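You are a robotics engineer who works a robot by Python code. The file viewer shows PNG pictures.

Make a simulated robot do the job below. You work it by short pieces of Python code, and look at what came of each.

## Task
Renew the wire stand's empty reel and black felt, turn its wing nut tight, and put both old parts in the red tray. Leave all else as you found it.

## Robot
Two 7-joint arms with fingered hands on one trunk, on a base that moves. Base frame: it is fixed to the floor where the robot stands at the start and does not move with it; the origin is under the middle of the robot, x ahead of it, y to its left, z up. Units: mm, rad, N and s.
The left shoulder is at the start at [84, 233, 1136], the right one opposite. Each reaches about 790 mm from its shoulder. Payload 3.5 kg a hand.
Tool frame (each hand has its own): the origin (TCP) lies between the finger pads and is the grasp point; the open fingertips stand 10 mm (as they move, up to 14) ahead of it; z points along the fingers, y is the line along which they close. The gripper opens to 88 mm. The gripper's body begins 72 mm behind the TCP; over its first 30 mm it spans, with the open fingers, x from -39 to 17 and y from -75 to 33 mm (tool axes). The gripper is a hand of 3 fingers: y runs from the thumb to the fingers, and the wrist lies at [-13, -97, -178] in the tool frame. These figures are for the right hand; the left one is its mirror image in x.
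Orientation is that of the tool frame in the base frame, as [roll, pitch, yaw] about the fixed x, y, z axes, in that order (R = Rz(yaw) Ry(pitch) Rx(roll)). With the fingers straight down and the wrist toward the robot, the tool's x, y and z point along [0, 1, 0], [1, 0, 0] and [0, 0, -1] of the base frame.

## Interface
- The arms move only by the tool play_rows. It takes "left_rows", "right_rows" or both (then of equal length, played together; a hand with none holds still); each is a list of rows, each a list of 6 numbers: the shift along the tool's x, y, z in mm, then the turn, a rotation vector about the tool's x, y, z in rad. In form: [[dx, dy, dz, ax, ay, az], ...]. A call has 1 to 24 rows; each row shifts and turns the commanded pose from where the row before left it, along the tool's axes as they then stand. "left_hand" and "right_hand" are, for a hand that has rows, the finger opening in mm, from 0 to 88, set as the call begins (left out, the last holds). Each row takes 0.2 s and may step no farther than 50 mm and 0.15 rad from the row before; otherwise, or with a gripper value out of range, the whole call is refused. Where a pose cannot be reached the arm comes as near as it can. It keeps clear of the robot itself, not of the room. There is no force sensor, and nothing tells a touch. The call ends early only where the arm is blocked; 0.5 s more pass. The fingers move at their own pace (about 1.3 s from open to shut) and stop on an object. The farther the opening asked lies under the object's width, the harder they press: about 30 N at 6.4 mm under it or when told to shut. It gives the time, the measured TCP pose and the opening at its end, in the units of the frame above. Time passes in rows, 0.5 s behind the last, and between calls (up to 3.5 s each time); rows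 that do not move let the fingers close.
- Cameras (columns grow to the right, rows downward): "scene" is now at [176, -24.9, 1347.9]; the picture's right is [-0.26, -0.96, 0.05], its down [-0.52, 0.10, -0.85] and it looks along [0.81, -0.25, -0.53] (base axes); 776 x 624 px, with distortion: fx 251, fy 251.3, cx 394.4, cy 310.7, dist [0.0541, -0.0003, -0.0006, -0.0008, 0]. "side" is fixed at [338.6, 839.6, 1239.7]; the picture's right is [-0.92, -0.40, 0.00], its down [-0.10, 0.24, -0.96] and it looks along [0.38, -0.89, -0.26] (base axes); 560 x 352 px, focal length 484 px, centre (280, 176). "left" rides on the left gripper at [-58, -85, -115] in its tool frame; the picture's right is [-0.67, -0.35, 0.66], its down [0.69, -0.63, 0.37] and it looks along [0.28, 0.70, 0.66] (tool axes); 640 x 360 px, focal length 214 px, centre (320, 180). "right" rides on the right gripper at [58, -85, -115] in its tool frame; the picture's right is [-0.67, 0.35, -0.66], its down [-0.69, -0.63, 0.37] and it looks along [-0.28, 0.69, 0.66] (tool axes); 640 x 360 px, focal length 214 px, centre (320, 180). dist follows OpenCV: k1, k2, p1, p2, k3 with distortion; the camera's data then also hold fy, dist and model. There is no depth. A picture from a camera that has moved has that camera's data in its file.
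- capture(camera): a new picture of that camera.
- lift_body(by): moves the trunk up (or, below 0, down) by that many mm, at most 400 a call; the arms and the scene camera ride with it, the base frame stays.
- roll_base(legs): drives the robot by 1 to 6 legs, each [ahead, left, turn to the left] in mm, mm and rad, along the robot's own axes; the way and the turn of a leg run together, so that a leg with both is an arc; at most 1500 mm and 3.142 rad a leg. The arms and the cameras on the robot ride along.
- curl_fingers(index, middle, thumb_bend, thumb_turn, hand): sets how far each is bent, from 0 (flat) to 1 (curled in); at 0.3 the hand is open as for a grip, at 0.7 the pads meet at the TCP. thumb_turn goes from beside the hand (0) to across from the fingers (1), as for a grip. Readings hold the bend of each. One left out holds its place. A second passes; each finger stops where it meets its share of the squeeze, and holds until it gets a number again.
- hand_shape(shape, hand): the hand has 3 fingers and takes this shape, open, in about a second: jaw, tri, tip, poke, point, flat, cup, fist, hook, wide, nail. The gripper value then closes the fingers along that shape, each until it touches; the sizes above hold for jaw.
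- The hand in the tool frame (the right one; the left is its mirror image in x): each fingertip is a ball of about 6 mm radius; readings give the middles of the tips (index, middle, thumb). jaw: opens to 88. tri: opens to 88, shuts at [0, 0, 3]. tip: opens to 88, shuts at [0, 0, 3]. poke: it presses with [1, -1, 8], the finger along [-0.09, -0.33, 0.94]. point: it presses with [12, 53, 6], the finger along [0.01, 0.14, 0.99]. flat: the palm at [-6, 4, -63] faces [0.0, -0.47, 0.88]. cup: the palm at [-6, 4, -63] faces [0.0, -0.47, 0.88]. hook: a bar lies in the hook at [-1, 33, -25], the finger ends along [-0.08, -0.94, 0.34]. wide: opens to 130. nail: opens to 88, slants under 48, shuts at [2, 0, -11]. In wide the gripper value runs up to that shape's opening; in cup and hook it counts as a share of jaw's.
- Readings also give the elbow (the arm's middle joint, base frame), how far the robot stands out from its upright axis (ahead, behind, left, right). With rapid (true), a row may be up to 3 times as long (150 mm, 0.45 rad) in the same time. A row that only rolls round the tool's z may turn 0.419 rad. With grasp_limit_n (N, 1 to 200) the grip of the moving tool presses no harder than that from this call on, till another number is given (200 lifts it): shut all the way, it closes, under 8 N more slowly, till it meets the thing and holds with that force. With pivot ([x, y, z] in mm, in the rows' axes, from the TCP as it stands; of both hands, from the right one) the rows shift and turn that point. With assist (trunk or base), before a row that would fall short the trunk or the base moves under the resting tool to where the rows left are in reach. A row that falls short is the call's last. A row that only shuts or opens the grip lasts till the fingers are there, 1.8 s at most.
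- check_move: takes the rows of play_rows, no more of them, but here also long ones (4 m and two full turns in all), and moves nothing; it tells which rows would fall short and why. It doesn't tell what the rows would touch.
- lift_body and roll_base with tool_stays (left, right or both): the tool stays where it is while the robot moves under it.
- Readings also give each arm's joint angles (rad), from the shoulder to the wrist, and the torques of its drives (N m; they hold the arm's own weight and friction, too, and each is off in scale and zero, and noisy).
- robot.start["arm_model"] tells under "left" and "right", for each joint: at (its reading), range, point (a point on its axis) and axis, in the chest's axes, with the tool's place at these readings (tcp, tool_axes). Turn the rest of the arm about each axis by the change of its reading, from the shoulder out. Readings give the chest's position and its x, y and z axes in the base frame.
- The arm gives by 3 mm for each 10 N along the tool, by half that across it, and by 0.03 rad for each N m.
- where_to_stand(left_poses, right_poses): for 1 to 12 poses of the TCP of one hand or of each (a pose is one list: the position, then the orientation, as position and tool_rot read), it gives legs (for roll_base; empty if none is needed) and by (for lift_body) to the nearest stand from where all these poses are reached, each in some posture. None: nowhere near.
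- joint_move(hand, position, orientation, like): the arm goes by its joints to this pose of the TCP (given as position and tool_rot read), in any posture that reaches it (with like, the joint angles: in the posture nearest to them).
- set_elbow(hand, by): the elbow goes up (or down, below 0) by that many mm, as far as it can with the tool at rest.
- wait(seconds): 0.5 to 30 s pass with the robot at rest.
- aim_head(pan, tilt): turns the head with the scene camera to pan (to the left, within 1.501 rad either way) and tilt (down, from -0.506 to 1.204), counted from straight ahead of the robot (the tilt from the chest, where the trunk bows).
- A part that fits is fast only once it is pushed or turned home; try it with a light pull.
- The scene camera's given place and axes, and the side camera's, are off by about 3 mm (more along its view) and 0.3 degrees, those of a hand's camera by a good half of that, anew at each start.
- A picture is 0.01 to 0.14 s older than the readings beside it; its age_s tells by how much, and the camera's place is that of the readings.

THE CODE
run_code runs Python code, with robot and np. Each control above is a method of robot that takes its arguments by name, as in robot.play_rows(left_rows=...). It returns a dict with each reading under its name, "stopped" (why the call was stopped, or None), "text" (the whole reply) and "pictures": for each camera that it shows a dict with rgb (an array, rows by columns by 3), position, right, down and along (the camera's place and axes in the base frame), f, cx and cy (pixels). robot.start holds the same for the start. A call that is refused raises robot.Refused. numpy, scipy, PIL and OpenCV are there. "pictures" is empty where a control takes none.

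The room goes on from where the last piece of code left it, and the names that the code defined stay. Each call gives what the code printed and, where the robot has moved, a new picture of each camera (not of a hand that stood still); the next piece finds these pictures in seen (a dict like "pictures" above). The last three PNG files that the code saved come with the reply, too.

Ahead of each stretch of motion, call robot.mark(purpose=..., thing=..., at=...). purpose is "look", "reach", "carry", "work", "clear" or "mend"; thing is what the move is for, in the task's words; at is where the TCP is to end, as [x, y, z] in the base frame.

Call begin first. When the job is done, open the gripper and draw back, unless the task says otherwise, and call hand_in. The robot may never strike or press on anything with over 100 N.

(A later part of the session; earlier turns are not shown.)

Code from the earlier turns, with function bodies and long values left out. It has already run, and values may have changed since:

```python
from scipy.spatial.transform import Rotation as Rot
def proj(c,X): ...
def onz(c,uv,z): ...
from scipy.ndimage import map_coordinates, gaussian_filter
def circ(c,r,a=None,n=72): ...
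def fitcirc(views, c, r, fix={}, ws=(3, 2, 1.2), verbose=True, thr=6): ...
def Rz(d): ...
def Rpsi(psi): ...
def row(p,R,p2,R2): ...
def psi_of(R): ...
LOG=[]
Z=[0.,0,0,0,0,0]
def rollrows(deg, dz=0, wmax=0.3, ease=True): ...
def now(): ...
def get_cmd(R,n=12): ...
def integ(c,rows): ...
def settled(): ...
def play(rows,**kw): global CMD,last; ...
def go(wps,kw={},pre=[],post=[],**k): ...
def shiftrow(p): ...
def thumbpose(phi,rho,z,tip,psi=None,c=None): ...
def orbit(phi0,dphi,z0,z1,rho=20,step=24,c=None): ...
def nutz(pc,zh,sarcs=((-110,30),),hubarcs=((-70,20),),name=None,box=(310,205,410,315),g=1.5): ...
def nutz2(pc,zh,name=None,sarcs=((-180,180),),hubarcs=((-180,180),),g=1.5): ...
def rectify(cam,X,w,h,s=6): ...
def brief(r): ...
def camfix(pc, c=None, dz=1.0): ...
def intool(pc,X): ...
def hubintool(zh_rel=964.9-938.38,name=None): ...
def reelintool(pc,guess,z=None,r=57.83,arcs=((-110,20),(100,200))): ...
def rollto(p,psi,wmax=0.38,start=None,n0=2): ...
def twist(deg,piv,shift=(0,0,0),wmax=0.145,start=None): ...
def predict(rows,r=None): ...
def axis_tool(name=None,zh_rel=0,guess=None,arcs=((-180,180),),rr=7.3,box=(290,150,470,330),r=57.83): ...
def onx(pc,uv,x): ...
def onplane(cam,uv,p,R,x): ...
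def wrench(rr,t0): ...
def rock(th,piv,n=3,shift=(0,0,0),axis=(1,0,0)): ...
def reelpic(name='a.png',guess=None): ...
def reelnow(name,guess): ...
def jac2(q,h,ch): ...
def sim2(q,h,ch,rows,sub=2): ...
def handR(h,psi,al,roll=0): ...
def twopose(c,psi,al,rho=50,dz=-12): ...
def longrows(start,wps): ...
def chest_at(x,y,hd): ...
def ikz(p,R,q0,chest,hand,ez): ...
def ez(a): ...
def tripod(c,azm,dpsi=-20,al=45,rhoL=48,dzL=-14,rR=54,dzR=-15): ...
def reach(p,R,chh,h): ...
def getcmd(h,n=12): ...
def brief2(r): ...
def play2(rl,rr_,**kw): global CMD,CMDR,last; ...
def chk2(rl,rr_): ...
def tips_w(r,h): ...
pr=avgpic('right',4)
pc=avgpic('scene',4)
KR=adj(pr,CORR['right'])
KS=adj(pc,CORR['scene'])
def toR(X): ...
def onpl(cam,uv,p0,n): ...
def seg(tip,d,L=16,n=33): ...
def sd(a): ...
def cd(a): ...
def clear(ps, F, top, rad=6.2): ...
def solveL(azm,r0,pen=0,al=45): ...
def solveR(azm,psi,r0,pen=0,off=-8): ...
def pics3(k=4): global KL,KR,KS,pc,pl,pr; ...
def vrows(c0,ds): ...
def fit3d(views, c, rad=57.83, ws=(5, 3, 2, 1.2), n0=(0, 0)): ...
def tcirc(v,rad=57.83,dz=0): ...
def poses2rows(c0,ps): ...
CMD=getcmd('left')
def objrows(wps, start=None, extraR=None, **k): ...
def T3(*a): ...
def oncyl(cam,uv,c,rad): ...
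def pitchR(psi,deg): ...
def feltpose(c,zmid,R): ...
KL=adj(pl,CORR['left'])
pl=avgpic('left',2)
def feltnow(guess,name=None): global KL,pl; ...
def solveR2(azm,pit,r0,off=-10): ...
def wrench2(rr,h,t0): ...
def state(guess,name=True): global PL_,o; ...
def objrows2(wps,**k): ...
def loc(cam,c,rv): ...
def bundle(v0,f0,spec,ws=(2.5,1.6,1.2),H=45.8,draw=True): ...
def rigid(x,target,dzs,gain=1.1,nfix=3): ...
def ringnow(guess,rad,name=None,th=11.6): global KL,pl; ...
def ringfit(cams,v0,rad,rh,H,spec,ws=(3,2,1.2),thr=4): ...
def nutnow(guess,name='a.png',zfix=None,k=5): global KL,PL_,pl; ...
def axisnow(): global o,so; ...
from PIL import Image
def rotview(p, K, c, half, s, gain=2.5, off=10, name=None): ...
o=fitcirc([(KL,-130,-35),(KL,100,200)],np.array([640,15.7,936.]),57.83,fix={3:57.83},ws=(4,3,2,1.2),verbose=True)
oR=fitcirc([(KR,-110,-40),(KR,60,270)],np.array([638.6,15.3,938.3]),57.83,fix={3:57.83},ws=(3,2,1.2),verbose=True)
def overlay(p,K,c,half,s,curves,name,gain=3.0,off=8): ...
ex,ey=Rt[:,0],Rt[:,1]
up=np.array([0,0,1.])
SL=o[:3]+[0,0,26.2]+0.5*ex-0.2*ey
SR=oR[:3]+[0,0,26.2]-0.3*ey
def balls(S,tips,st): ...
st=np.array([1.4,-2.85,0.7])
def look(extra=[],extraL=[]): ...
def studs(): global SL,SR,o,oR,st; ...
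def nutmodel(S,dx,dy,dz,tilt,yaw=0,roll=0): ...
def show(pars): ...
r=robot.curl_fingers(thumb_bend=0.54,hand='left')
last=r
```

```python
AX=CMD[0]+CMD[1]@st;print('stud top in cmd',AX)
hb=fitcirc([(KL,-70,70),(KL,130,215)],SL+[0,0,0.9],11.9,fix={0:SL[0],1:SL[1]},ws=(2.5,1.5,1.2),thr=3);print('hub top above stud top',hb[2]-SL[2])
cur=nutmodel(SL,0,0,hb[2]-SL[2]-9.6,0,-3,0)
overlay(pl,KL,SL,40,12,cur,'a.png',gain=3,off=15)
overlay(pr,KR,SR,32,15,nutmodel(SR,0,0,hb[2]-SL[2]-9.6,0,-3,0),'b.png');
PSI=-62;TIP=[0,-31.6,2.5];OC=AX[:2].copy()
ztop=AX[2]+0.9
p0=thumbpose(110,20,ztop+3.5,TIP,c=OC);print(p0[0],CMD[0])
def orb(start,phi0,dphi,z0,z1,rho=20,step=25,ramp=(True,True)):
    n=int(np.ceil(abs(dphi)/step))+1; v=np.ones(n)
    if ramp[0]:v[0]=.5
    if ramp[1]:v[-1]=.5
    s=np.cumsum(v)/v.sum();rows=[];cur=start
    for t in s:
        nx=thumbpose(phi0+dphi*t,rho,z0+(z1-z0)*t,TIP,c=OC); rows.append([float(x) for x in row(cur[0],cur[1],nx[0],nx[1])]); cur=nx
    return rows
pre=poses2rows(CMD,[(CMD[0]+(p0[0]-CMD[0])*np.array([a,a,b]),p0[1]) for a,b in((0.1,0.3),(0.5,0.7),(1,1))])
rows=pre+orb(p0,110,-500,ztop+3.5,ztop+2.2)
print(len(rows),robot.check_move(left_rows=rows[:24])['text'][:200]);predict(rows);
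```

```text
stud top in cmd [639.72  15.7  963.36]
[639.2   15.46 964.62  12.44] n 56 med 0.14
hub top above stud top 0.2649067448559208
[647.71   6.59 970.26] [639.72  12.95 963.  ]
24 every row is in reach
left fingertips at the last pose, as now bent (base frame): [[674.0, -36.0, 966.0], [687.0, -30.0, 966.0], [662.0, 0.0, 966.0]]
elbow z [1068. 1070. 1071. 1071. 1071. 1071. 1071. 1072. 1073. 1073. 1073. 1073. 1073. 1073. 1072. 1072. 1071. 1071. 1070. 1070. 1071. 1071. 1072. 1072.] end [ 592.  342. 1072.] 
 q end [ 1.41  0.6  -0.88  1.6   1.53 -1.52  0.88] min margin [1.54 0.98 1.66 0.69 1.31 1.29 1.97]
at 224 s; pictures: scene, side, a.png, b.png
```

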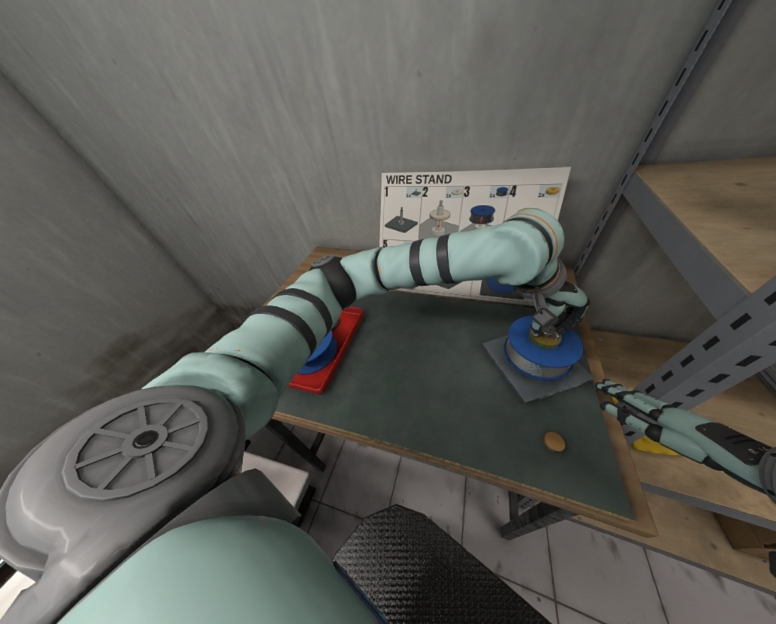

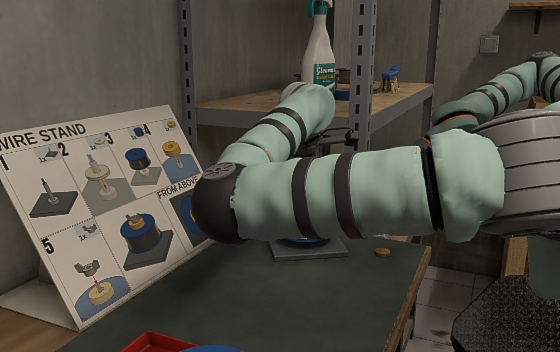

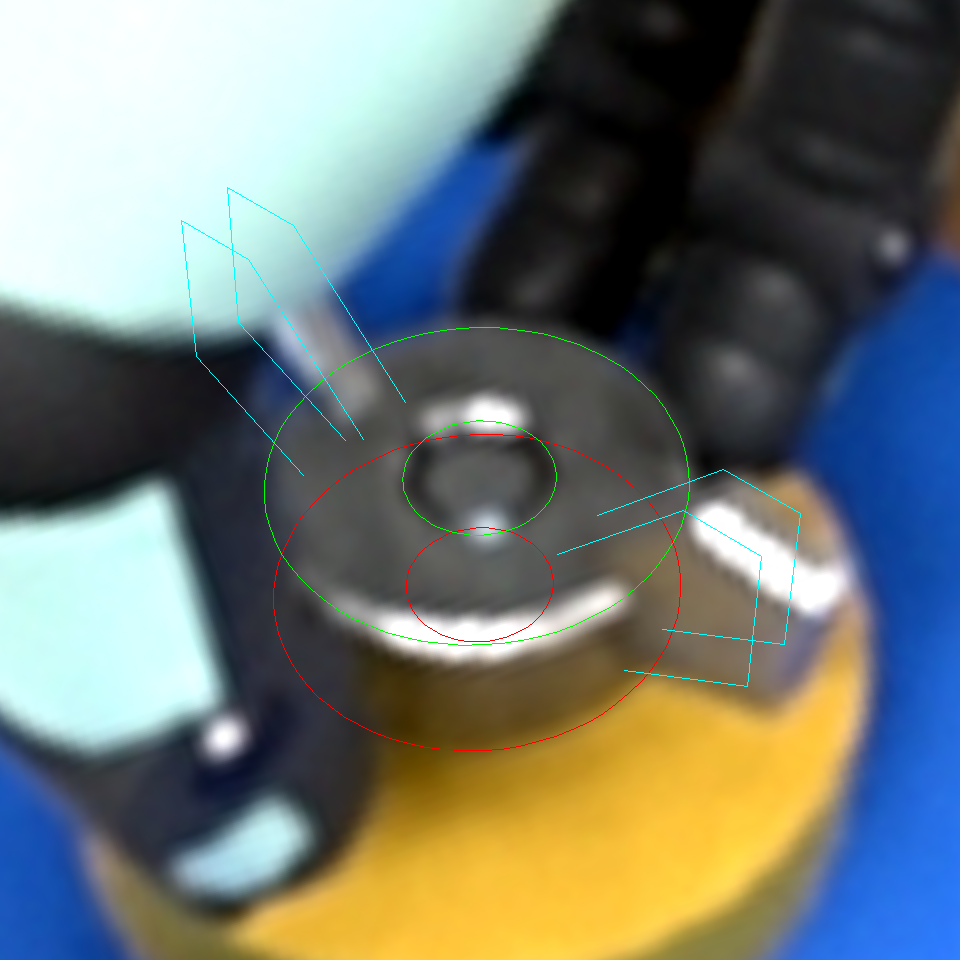

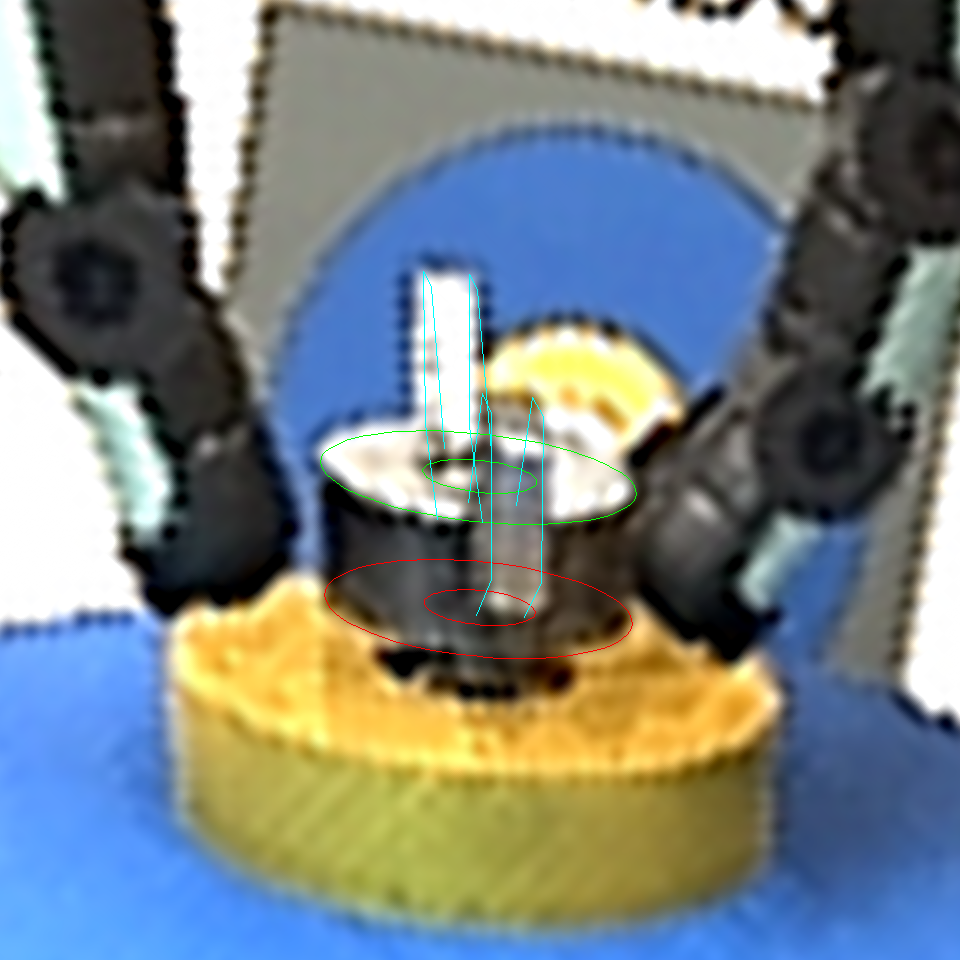

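```python
robot.mark(purpose='work',thing='wing nut: run it down the thread',at=[float(x) for x in integ(CMD,rows)[0]])
r=play(rows,left_hand=50)
def nuth(show=True,g=None):
    global hb
    pics3(6);studs()
    g=H if g is None else g
    hb=fitcirc([(KL,-70,70),(KL,130,215)],SL+[0,0,g],12.2,fix={0:SL[0],1:SL[1]},ws=(2.5,1.5,1.2),thr=3);h=hb[2]-SL[2];print('hub top above stud top',h,' axis cmd',CMD[0]+CMD[1]@st)
    overlay(pl,KL,SL,40,12,nutmodel(SL,0,0,h-9.6,0)[:2]+[(circ(SL,3),'yellow')],'a.png',gain=3,off=15)
    overlay(pr,KR,SR,32,15,nutmodel(SR,0,0,h-9.6,0)[:2]+[(circ(SR,3),'yellow')],'b.png');return h
H=nuth(g=-0.5)
```

```text
t 229.5 stop None p [672.4 -21.6 969.3] psi -62.2 gap 47.6 tips [[-4.6, 29.3, 3.3], [8.6, 30.9, 2.3], [2.5, -30.1, 2.0]] elb [594.7, 346.6, 1075.0] tq [15.91, 4.22, 6.52, 1.16, 0.05, 0.52, 0.07]
   settled [672.15 -21.68 968.42] psi -62.2 [-0.28  0.04] | cmd [671.87 -22.2  968.96] -62.0
stud top in tool [-12.16 -48.02   5.05] world L [639.01  15.15 963.56] R [637.53  14.55 963.89]
[639.01  15.15 961.64  12.19] n 48 med 0.14
hub top above stud top -1.921368781091246  axis cmd [638.59  14.49 963.91]
at 230 s; pictures: scene, left, side, a.png, b.png
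```

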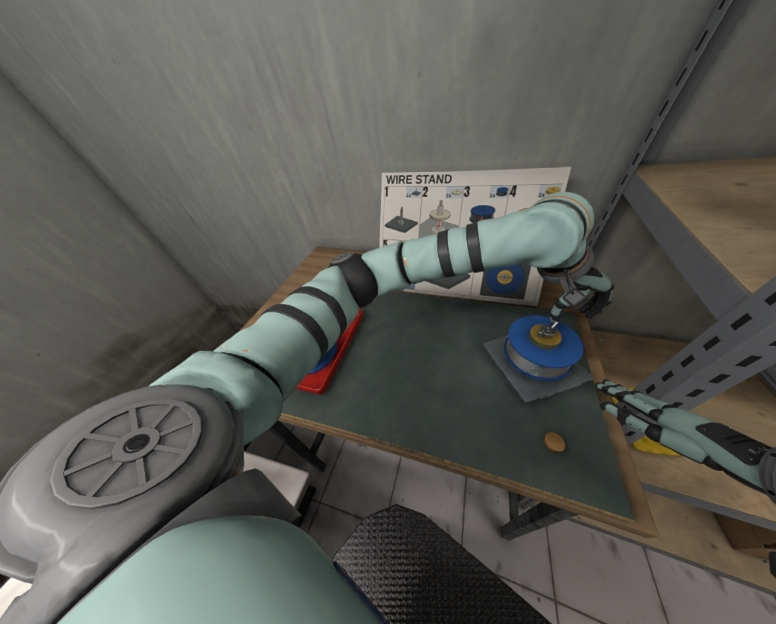

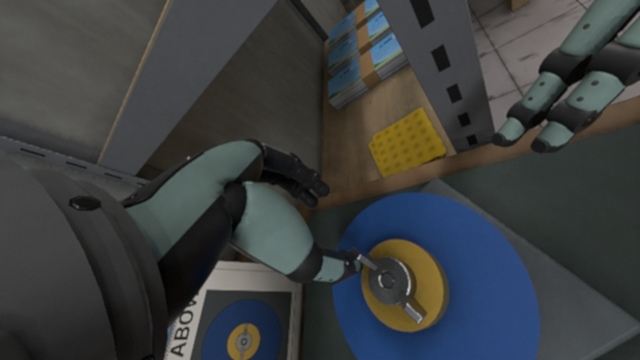

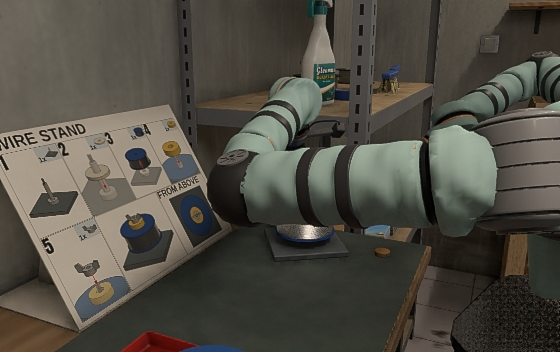

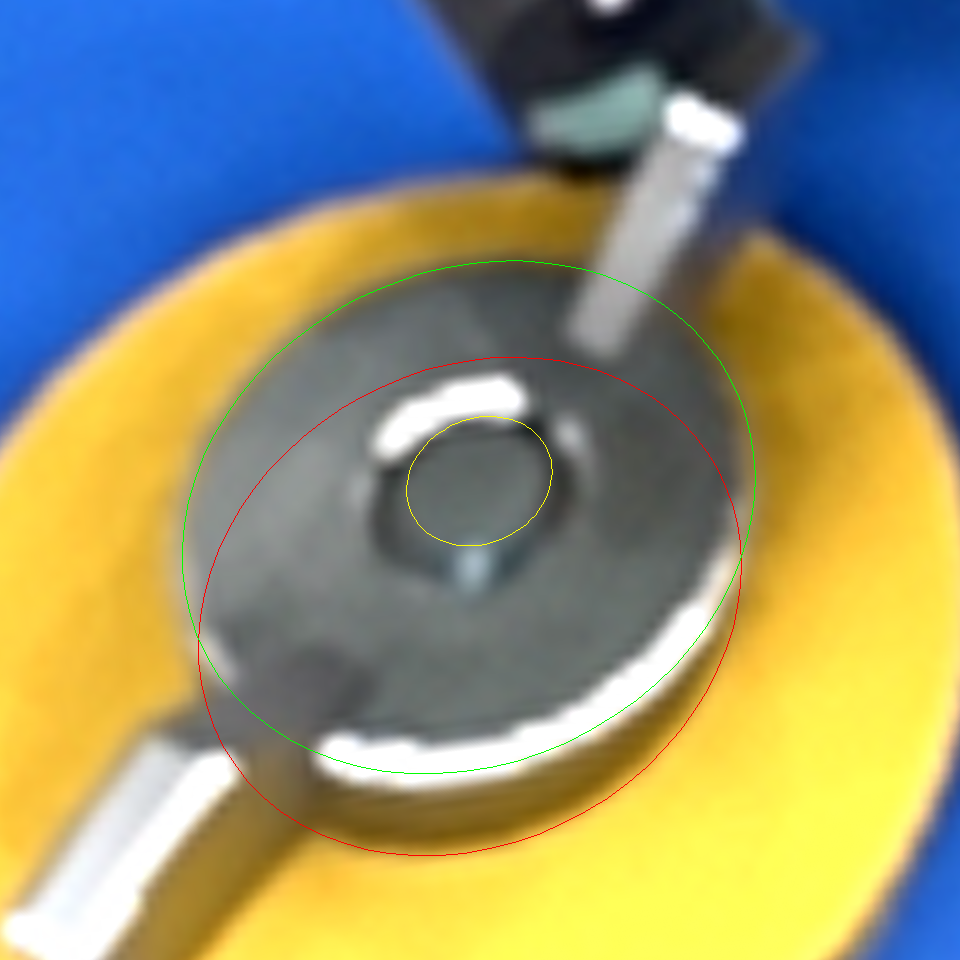

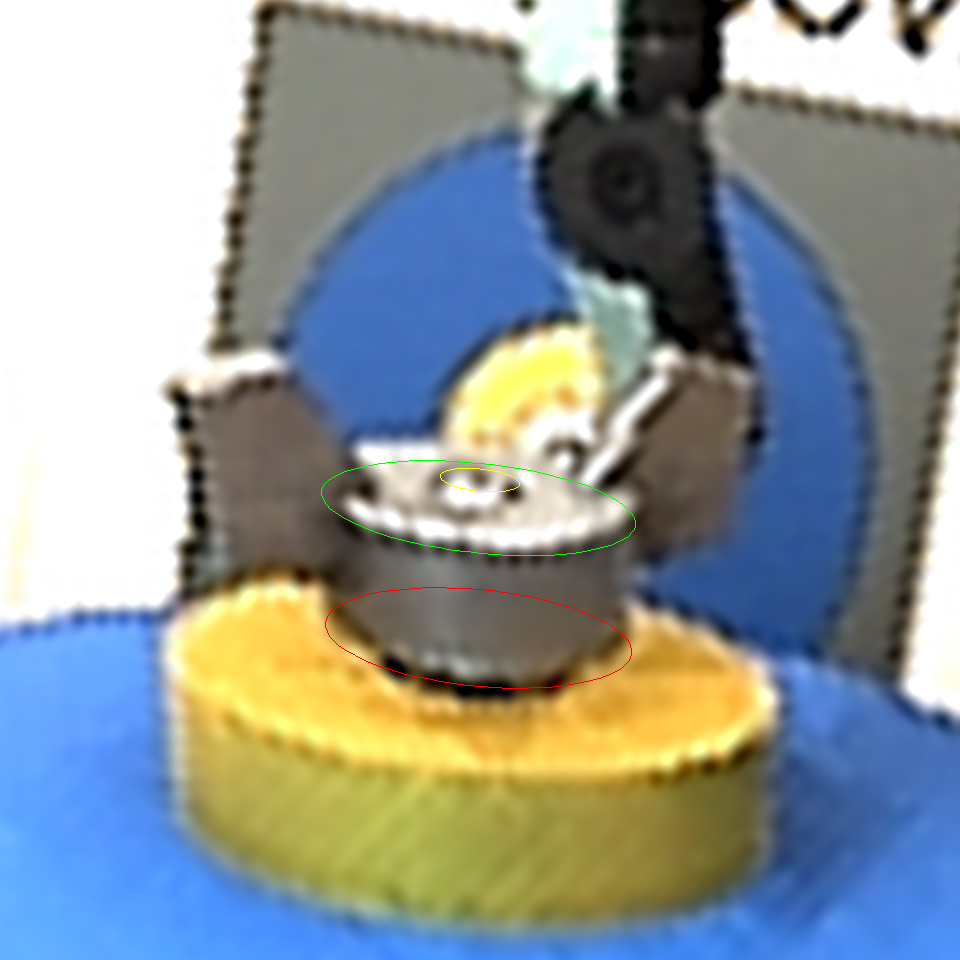

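```python
OC=np.array([639.3,15.3])
rows=orb(CMD,-390,-575,ztop+2.2,ztop+0.2)
print(len(rows))
robot.mark(purpose='work',thing='wing nut: run it down the thread',at=[float(x) for x in integ(CMD,rows)[0]])
r=play(rows)
H=nuth(g=-3.4)
```

```text
24
t 235.1 stop None p [645.3   4.8 967. ] psi -62.0 gap 51.0 tips [[-4.6, 29.3, 3.3], [8.6, 30.9, 2.3], [-0.7, -34.0, 2.3]] elb [592.2, 376.0, 1071.3] tq [15.49, 5.75, 6.55, 0.14, -0.4, -0.22, -0.05]
   settled [644.03   4.62 967.73] psi -62.0 [-0.26  0.06] | cmd [645.68   5.53 966.96] -62.0
stud top in tool [ -0.04 -12.57   3.41] world L [638.08  15.7  964.36] R [637.25  14.77 964.  ]
[638.08  15.7  960.88  12.22] n 49 med 0.08
hub top above stud top -3.4778779282604546  axis cmd [639.75  16.6  963.55]
at 235 s; pictures: scene, left, side, a.png, b.png
```

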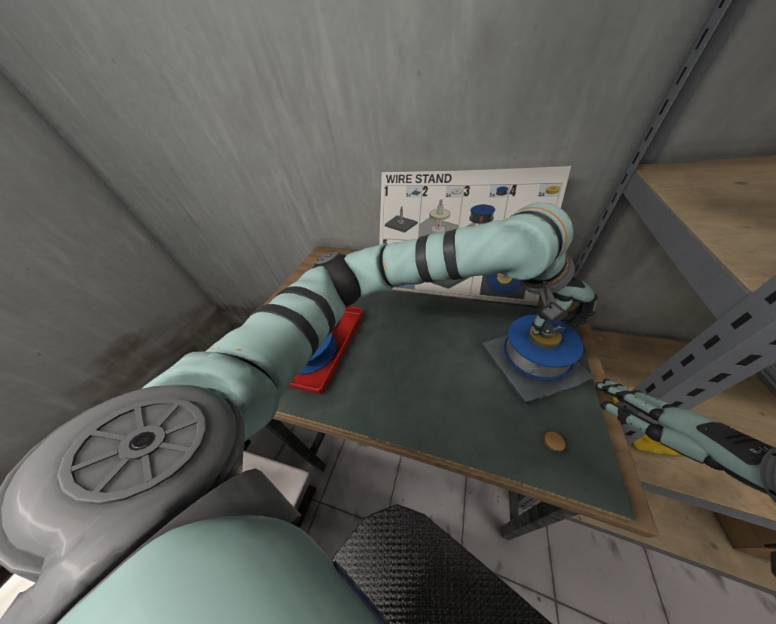

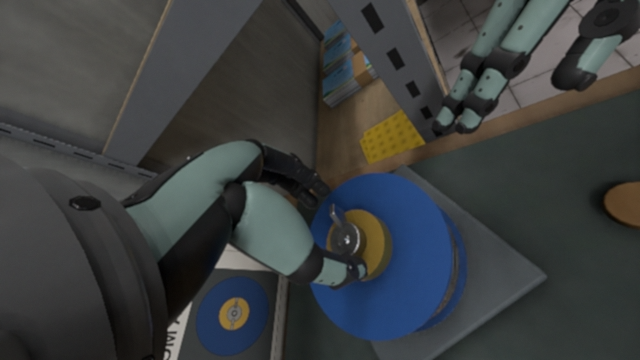

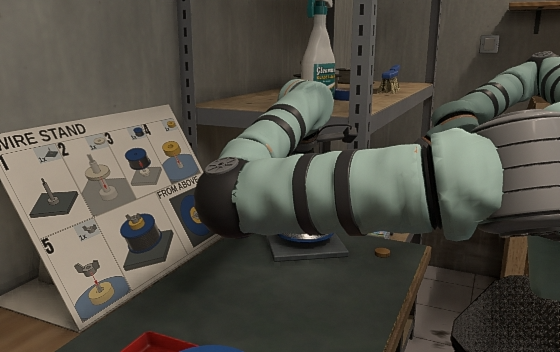

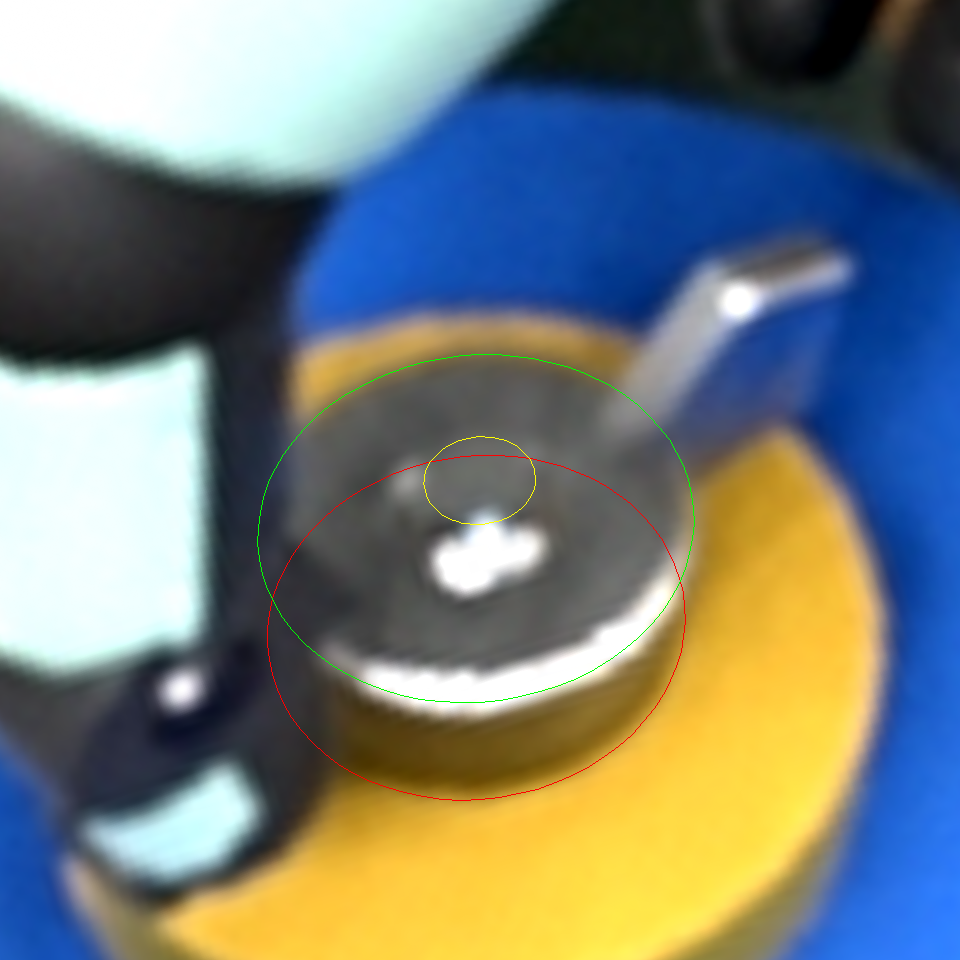

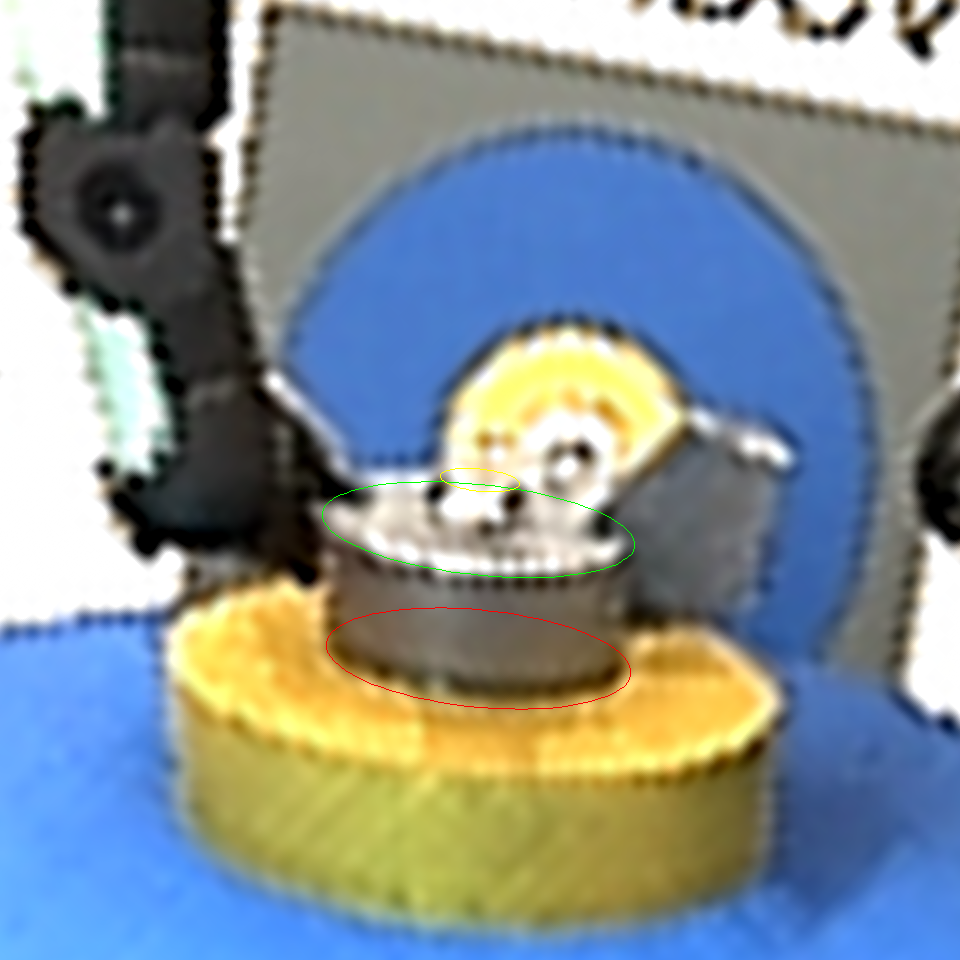

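```python
OC=np.array([639.2,15.4])
def orb2(start,phi0,dphi,z0,z1,ps0,ps1,rho=20,step=25):
    n=int(np.ceil(abs(dphi)/step))+1; v=np.ones(n);v[0]=v[-1]=.5
    s=np.cumsum(v)/v.sum();return poses2rows(start,[thumbpose(phi0+dphi*t,rho,z0+(z1-z0)*t,TIP,psi=ps0+(ps1-ps0)*t,c=OC) for t in s])
rowsA=orb2(CMD,-965,-349,ztop+0.2,ztop-1.0,-62,10)
cA=integ(CMD,rowsA);print(cA[0],psi_of(cA[1]),len(rowsA))
print(robot.check_move(left_rows=rowsA)['text'][:300]);predict(rowsA)
pg=np.r_[OC,958.0]
rowsB=poses2rows(cA,[(pg,Rpsi(10))])
for end in(-135,-160,-170):
    rr_=rowsA+rowsB+rollrows(end-10,wmax=0.42,ease=False)
    print(end,len(rr_),robot.check_move(left_rows=rr_[:24])['text'][:300]);o_=predict(rowsA+rowsB+rollrows(end-10,wmax=0.2))
```

```text
[658.56  37.07 965.76] 9.999999999999998 15
every row is in reach
left fingertips at the last pose, as now bent (base frame): [[690.0, 37.0, 962.0], [689.0, 51.0, 962.0], [626.0, 31.0, 963.0]]
elbow z [1071. 1074. 1077. 1081. 1085. 1089. 1093. 1098. 1103. 1110. 1118. 1127. 1136. 1145. 1149.] end [ 595.  317. 1149.] 
 q end [ 1.71  0.62 -1.28  1.74  1.83 -2.26  2.72] min margin [1.26 0.95 1.28 0.73 1.03 0.6  0.28]
-135 23 every row is in reach
left fingertips at the last pose, as now bent (base frame): [[615.0, -2.0, 954.0], [625.0, -13.0, 954.0], [664.0, 39.0, 955.0]]
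elbow z [1071. 1074. 1077. 1081. 1085. 1089. 1093. 1098. 1103. 1110. 1118. 1127. 1136. 1145. 1149. 1149. 1138. 1116. 1098. 1083. 1072. 1063. 1056. 1051. 1048. 1046.
 1047. 1050. 1056. 1060.] end [ 588.  320. 1060.] 
 q end [ 1.4   0.51 -0.75  1.26  2.38 -1.94 -0.43] min margin [1.23 0.91 1.25 0.62 0.48 0.59 0.21]
-160 24 every row is in reach
left fingertips at the last pose, as now bent (base frame): [[610.0, 10.0, 954.0], [614.0, -4.0, 954.0], [672.0, 27.0, 955.0]]
elbow z [1071. 1074. 1077. 1081. 1085. 1089. 1093. 1098. 1103. 1110. 1118. 1127. 1136. 1145. 1149. 1149. 1138. 1116. 1097. 1082. 1071. 1062. 1056. 1051. 1047. 1046.
 1047. 1051. 1058. 1067. 1078. 1084.] end [ 582.  275. 1084.] 
 q end [ 1.52  0.4  -0.82  0.98  2.68 -2.31 -0.67] min margin [1.23 0.8  1.25 0.62 0.19 0.56 0.21]
-170 24 every row is in reach
left fingertips at the last pose, as now bent (base frame): [[610.0, 15.0, 954.0], [611.0, 1.0, 954.0], [674.0, 21.0, 955.0]]
elbow z [1071. 1074. 1077. 1081. 1085. 1089. 1093. 1098. 1103. 1110. 1118. 1127. 1136. 1145. 1149. 1149. 1138. 1116. 1097. 1083. 1071. 1063. 1056. 1051. 1048. 1046.
 1047. 1051. 1057. 1066. 1076. 1088. 1095.] end [ 577.  256. 1095.] 
 q end [ 1.57  0.35 -0.87  0.87  2.81 -2.47 -0.75] min margin [1.23 0.75 1.25 0.62 0.06 0.4  0.21]
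at 235 s; pictures: scene, side
```

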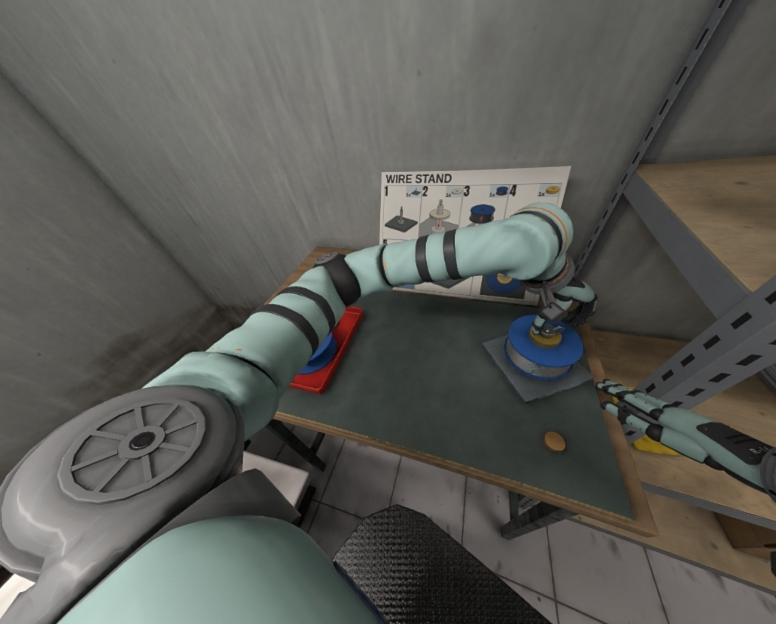

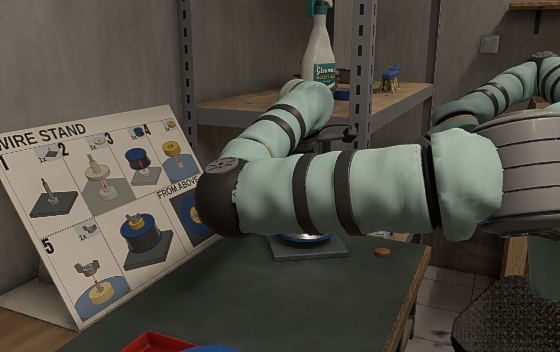

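```python
rowsA=orb2(CMD,-965,-349,ztop+0.2,ztop-1.0,-62,8)
cA=integ(CMD,rowsA)
R8=Rpsi(8)
pg=np.r_[OC,958.6]-R8@np.array([0.8,-0.5,0])
mid=thumbpose(155,25,ztop-2.5,TIP,psi=8,c=OC)
rowsB=poses2rows(cA,[thumbpose(135,21,ztop-1.2,TIP,psi=8,c=OC),mid,((mid[0]*0.3+pg*0.7),R8),(pg,R8)])
robot.mark(purpose='work',thing='wing nut: run it down to the spacer',at=[float(x) for x in pg])
r=play(rowsA+rowsB)
H=nuth(g=-4.5)
```

```text
t 240.2 stop None p [640.8  14.9 956.7] psi 7.7 gap 48.3 tips [[-4.6, 29.3, 3.3], [8.6, 30.9, 2.3], [-0.2, -32.2, 1.4]] elb [589.7, 300.3, 1142.9] tq [15.04, 5.21, 6.39, -0.41, -0.29, -0.33, -0.03]
   settled [641.57  15.69 958.49] psi 7.7 [-0.02 -0.07] | cmd [639.81  14.68 958.6 ] 8.0
stud top in tool [ 1.39 -0.54 -6.47] world L [640.85  17.   964.96] R [638.9   16.56 963.59]
[640.85  17.   960.08  12.2 ] n 50 med 0.09
hub top above stud top -4.875095019976243  axis cmd [639.08  15.97 965.07]
at 240 s; pictures: scene, left, side, a.png, b.png
```

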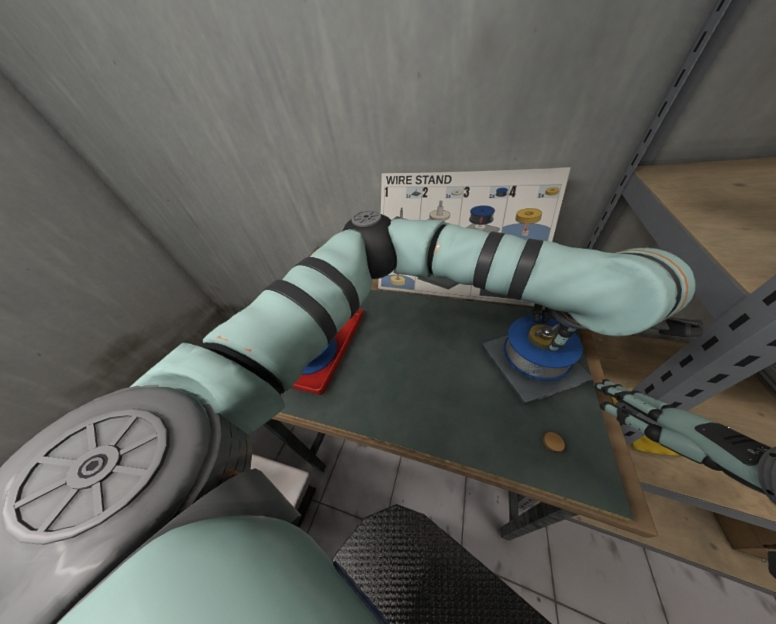

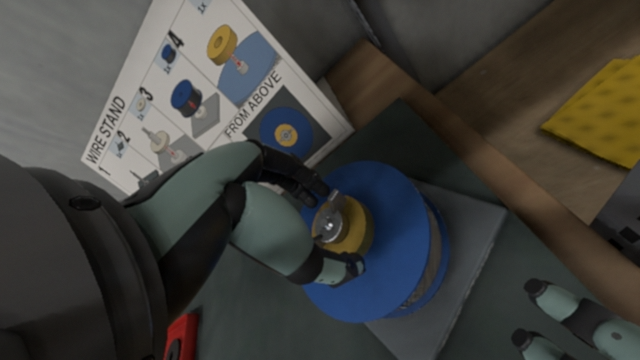

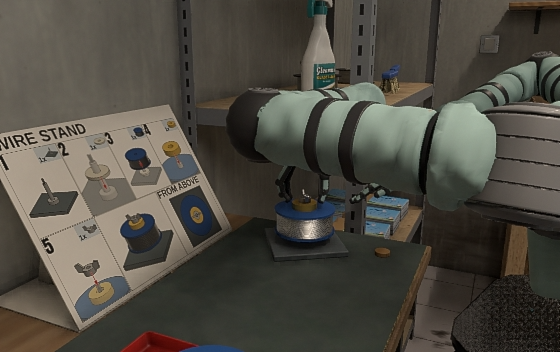

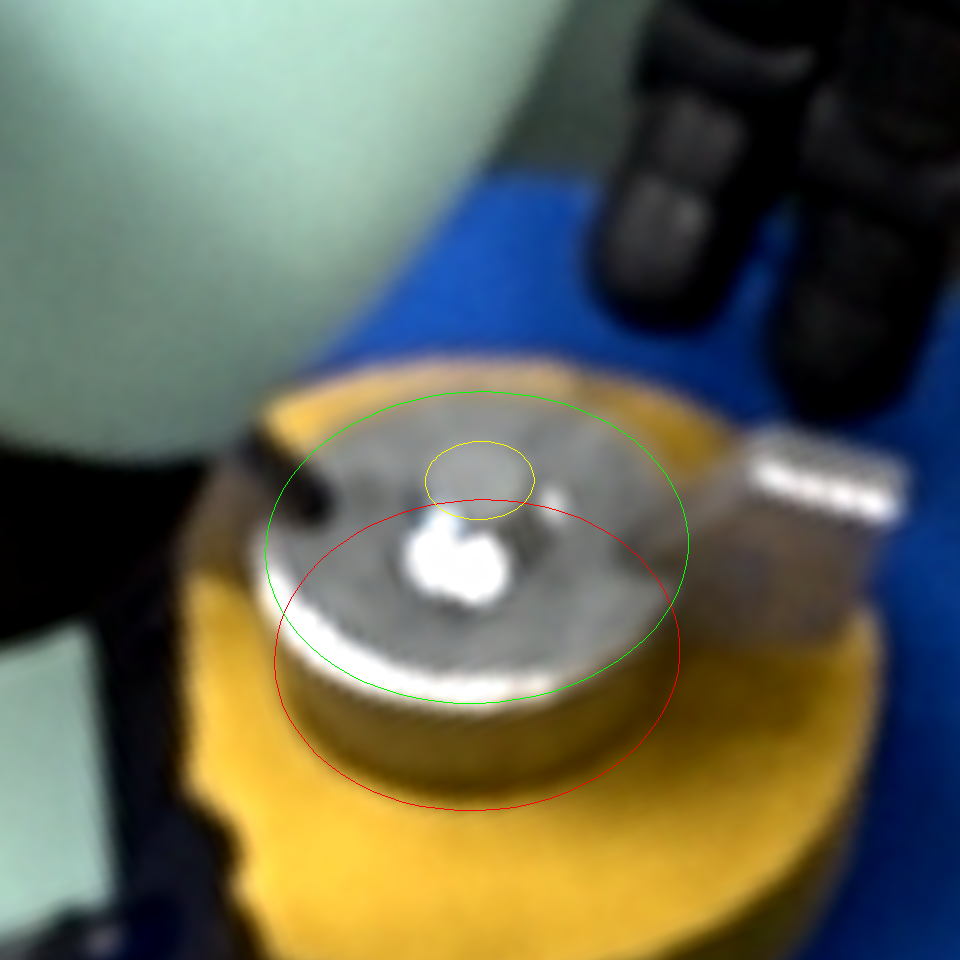

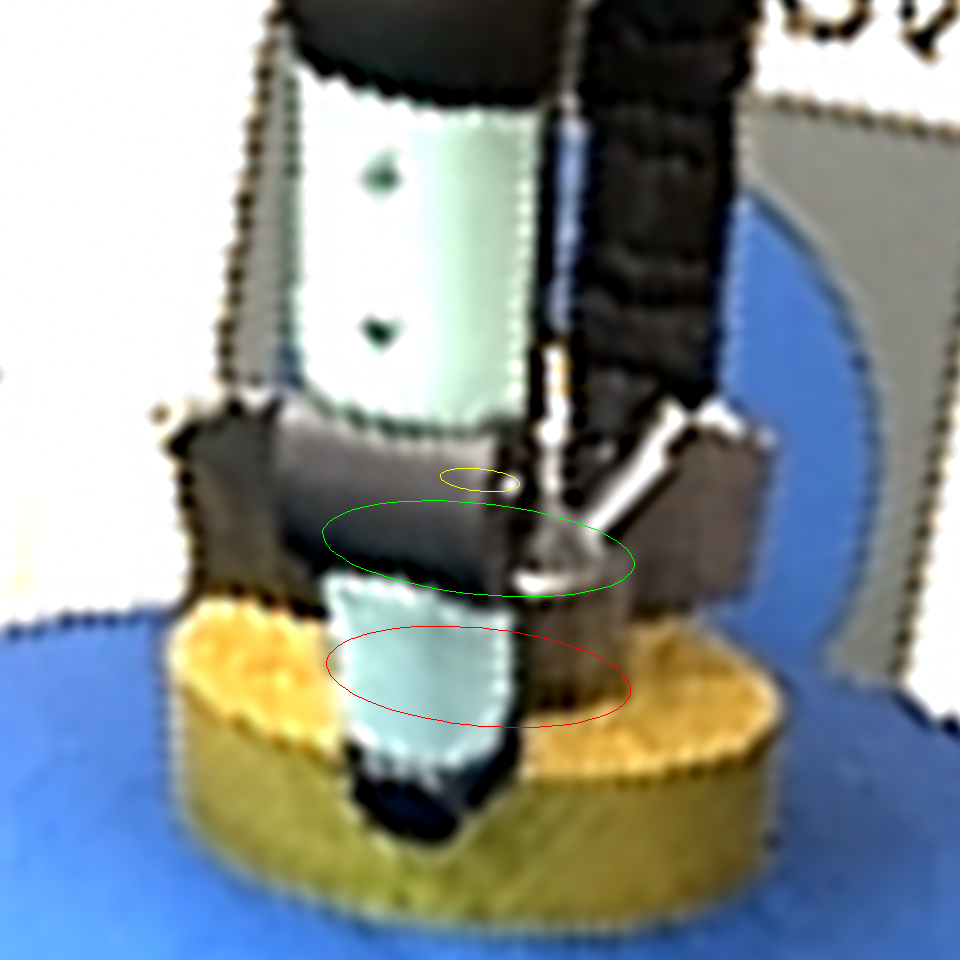

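```python
def linepts(K,P0,P1,w=2.5,thr=4,n=30):
    img=gaussian_filter(K['rgb'].astype(float),(.5,.5,0));a,b=proj(K,P0),proj(K,P1);out=[]
    for t in np.linspace(0,1,n):
        X=np.array(P0)+(np.array(P1)-np.array(P0))*t;p=proj(K,X);d=proj(K,X+(np.array(P1)-np.array(P0))*1e-3)-p;d/=np.linalg.norm(d);nn=np.array([d[1],-d[0]])
        s=np.arange(-w-.5,w+.51,.125);q=p+s[:,None]*nn
        if q.min()<0 or q[:,0].max()>img.shape[1]-1 or q[:,1].max()>img.shape[0]-1: continue
        v=np.stack([map_coordinates(img[...,k],[q[:,1],q[:,0]],order=1) for k in range(3)],1);g=np.linalg.norm(v[8:]-v[:-8],axis=1);k=np.argmax(g)
        if 0<k<len(g)-1 and g[k]>thr: out.append(p+nn*s[4:-4][k])
    return np.array(out)
def platec(c,ang,z=873.,h=68):
    return np.array([np.r_[np.array(c[:2])+Rz(ang)[:2,:2]@np.array(q),z] for q in([-h,h],[-h,-h],[h,-h],[h,h],[-h,h])])
def plateshow(ang,names=('a.png','b.png','c.png')):
    def dense(P): return np.vstack([np.linspace(P[i],P[i+1],12) for i in range(4)])
    ob=fitcirc([(KS,90,270)],np.array([SL[0],SL[1],938.3]),57.83,fix={2:938.3,3:57.83},ws=(3,2,1.2),verbose=False)
    for K,p,c,nm,half,s in((KL,pl,o[:3],names[0],150,3.3),(KR,pr,oR[:3],names[1],110,4.5),(KS,pc,ob[:3],names[2],70,7)):
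        z=c[2]-65.3
        overlay(p,K,np.r_[c[:2],z+20],half,s,[(dense(platec(c,ang,z)),'red')],nm,gain=2.2,off=5)
plateshow(33)
def wingaz(px,h,T=None):
    X=onz(KL,px,SL[2]+h+9.5);d=X-SL;return np.degrees(np.arctan2(d[1],d[0]))%180,np.hypot(d[0],d[1])
im,T=rotview(pl,KL,SL,40,12)
def unT(T,q):
    o0=T(np.array([0.,0]))[0];A=np.c_[T(np.array([1.,0]))[0]-o0,T(np.array([0.,1]))[0]-o0];return np.linalg.solve(A,np.array(q)-o0)
print(wingaz(unT(T,[900,480]),H),wingaz(unT(T,[760,445]),H))
```

```text
(np.float64(121.85023122979429), np.float64(23.28071802099916)) (np.float64(126.28628361380817), np.float64(15.393899739152943))
at 240 s; pictures: a.png, b.png, c.png
```

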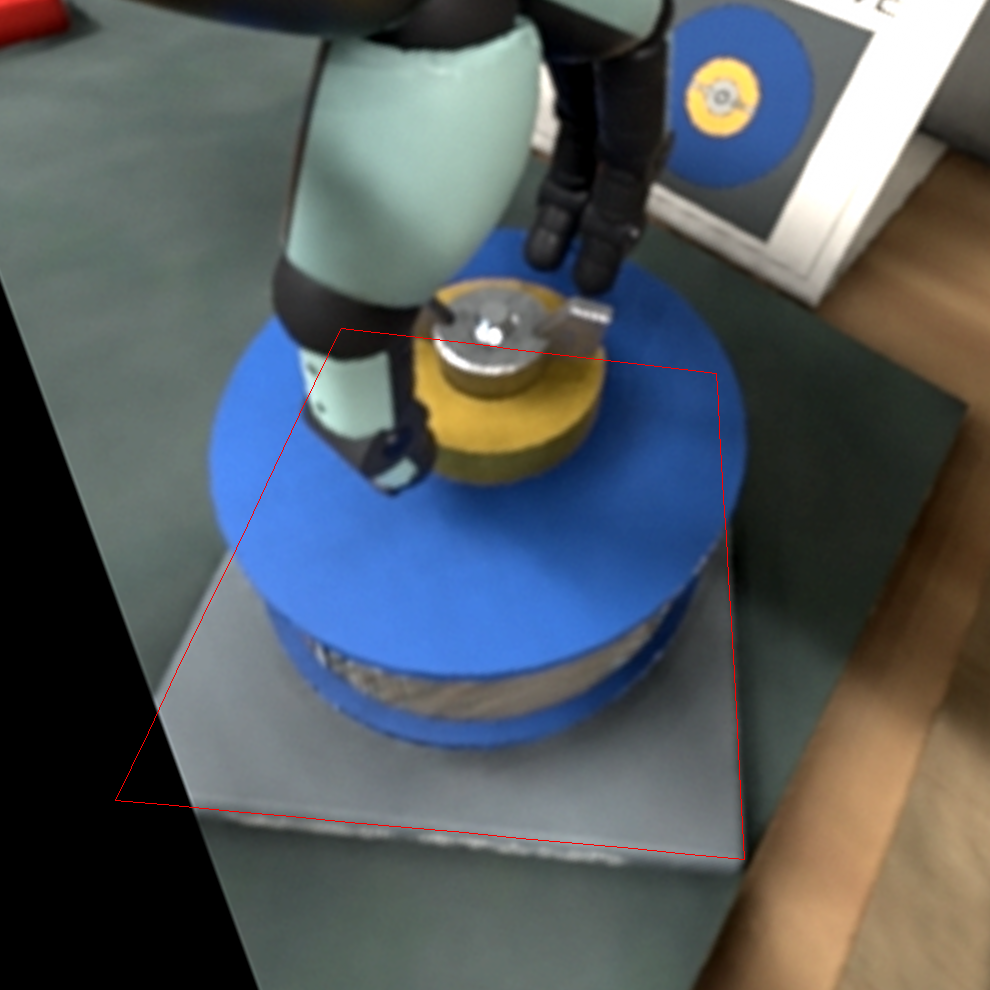

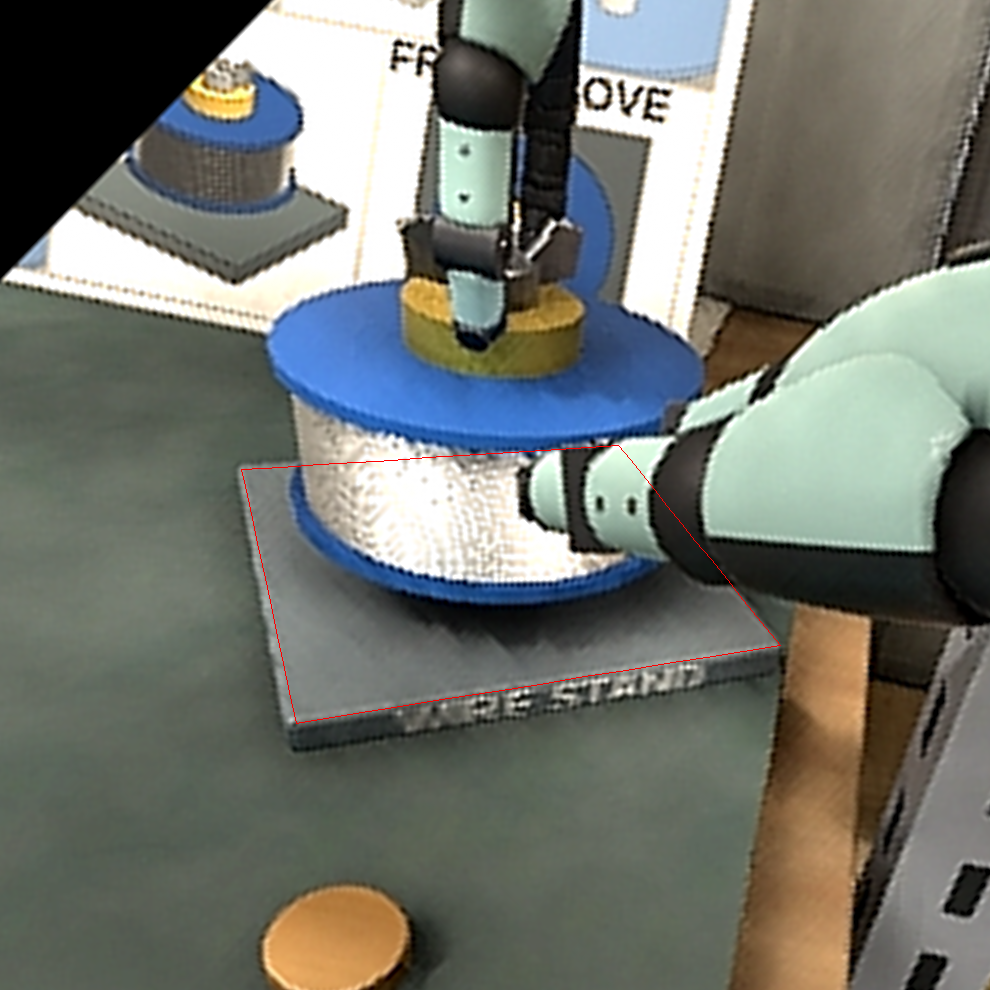

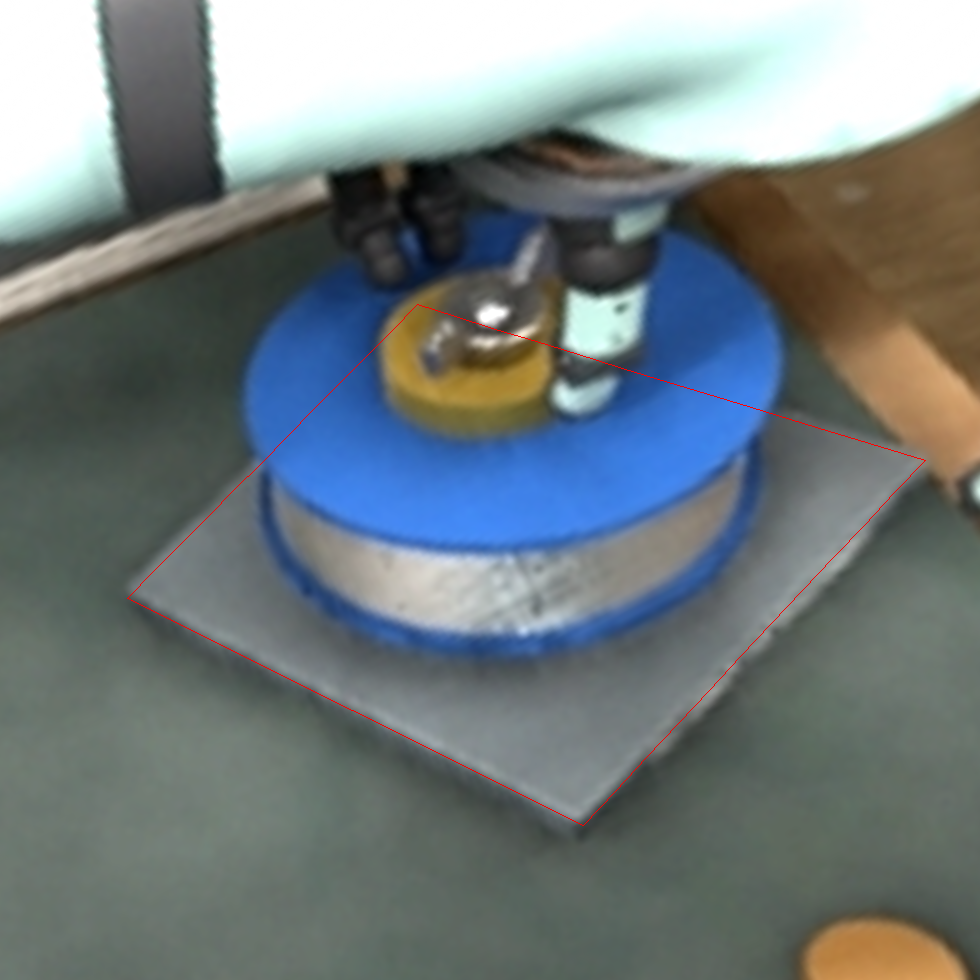

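```python
tq_free=np.array(last['left_joint torques'])
PIV=np.array([1.3,-0.55,0])
robot.mark(purpose='work',thing='wing nut: turn it tight',at=[float(x) for x in CMD[0]])
rows=[Z]+[Z]*3+twist(-40,PIV)
r=play(rows,left_hand=0,grasp_limit_n=200)
print(wrench2(r,'left',tq_free))
H=nuth(g=-4.8)
plateshow(33,('d.png','c.png','e.png'))
overlay(pl,KL,SL,40,12,nutmodel(SL,0,0,H-9.6,0,122-40-28)+[(circ(SL,3),'yellow')],'a.png',gain=3,off=15)
overlay(pr,KR,SR,32,15,[],'b.png')
Image.open('c.png').save('c2.png')
```

```text
t 243.2 stop None p [641.4  15.6 957.4] psi -32.1 gap 28.7 tips [[-4.4, 19.9, 2.6], [10.6, 22.3, 2.5], [-0.8, -23.2, 1.3]] elb [593.8, 357.5, 1079.0] tq [13.89, 3.56, 5.61, 0.23, 0.1, 0.2, 0.03]
   settled [641.01  14.93 958.98] psi -32.1 [0.32 0.05] | cmd [638.86  14.49 958.6 ] -32.0
[-1.87 -2.05 -2.96 -0.12 -0.14 -0.01]
stud top in tool [-0.33 -1.78 -5.37] world L [639.29  15.59 964.34] R [638.42  16.62 963.54]
[639.29  15.59 959.79  12.22] n 51 med 0.08
hub top above stud top -4.549276764055435  axis cmd [637.17  15.15 963.97]
at 243 s; pictures: scene, left, side, a.png, b.png, c2.png
```

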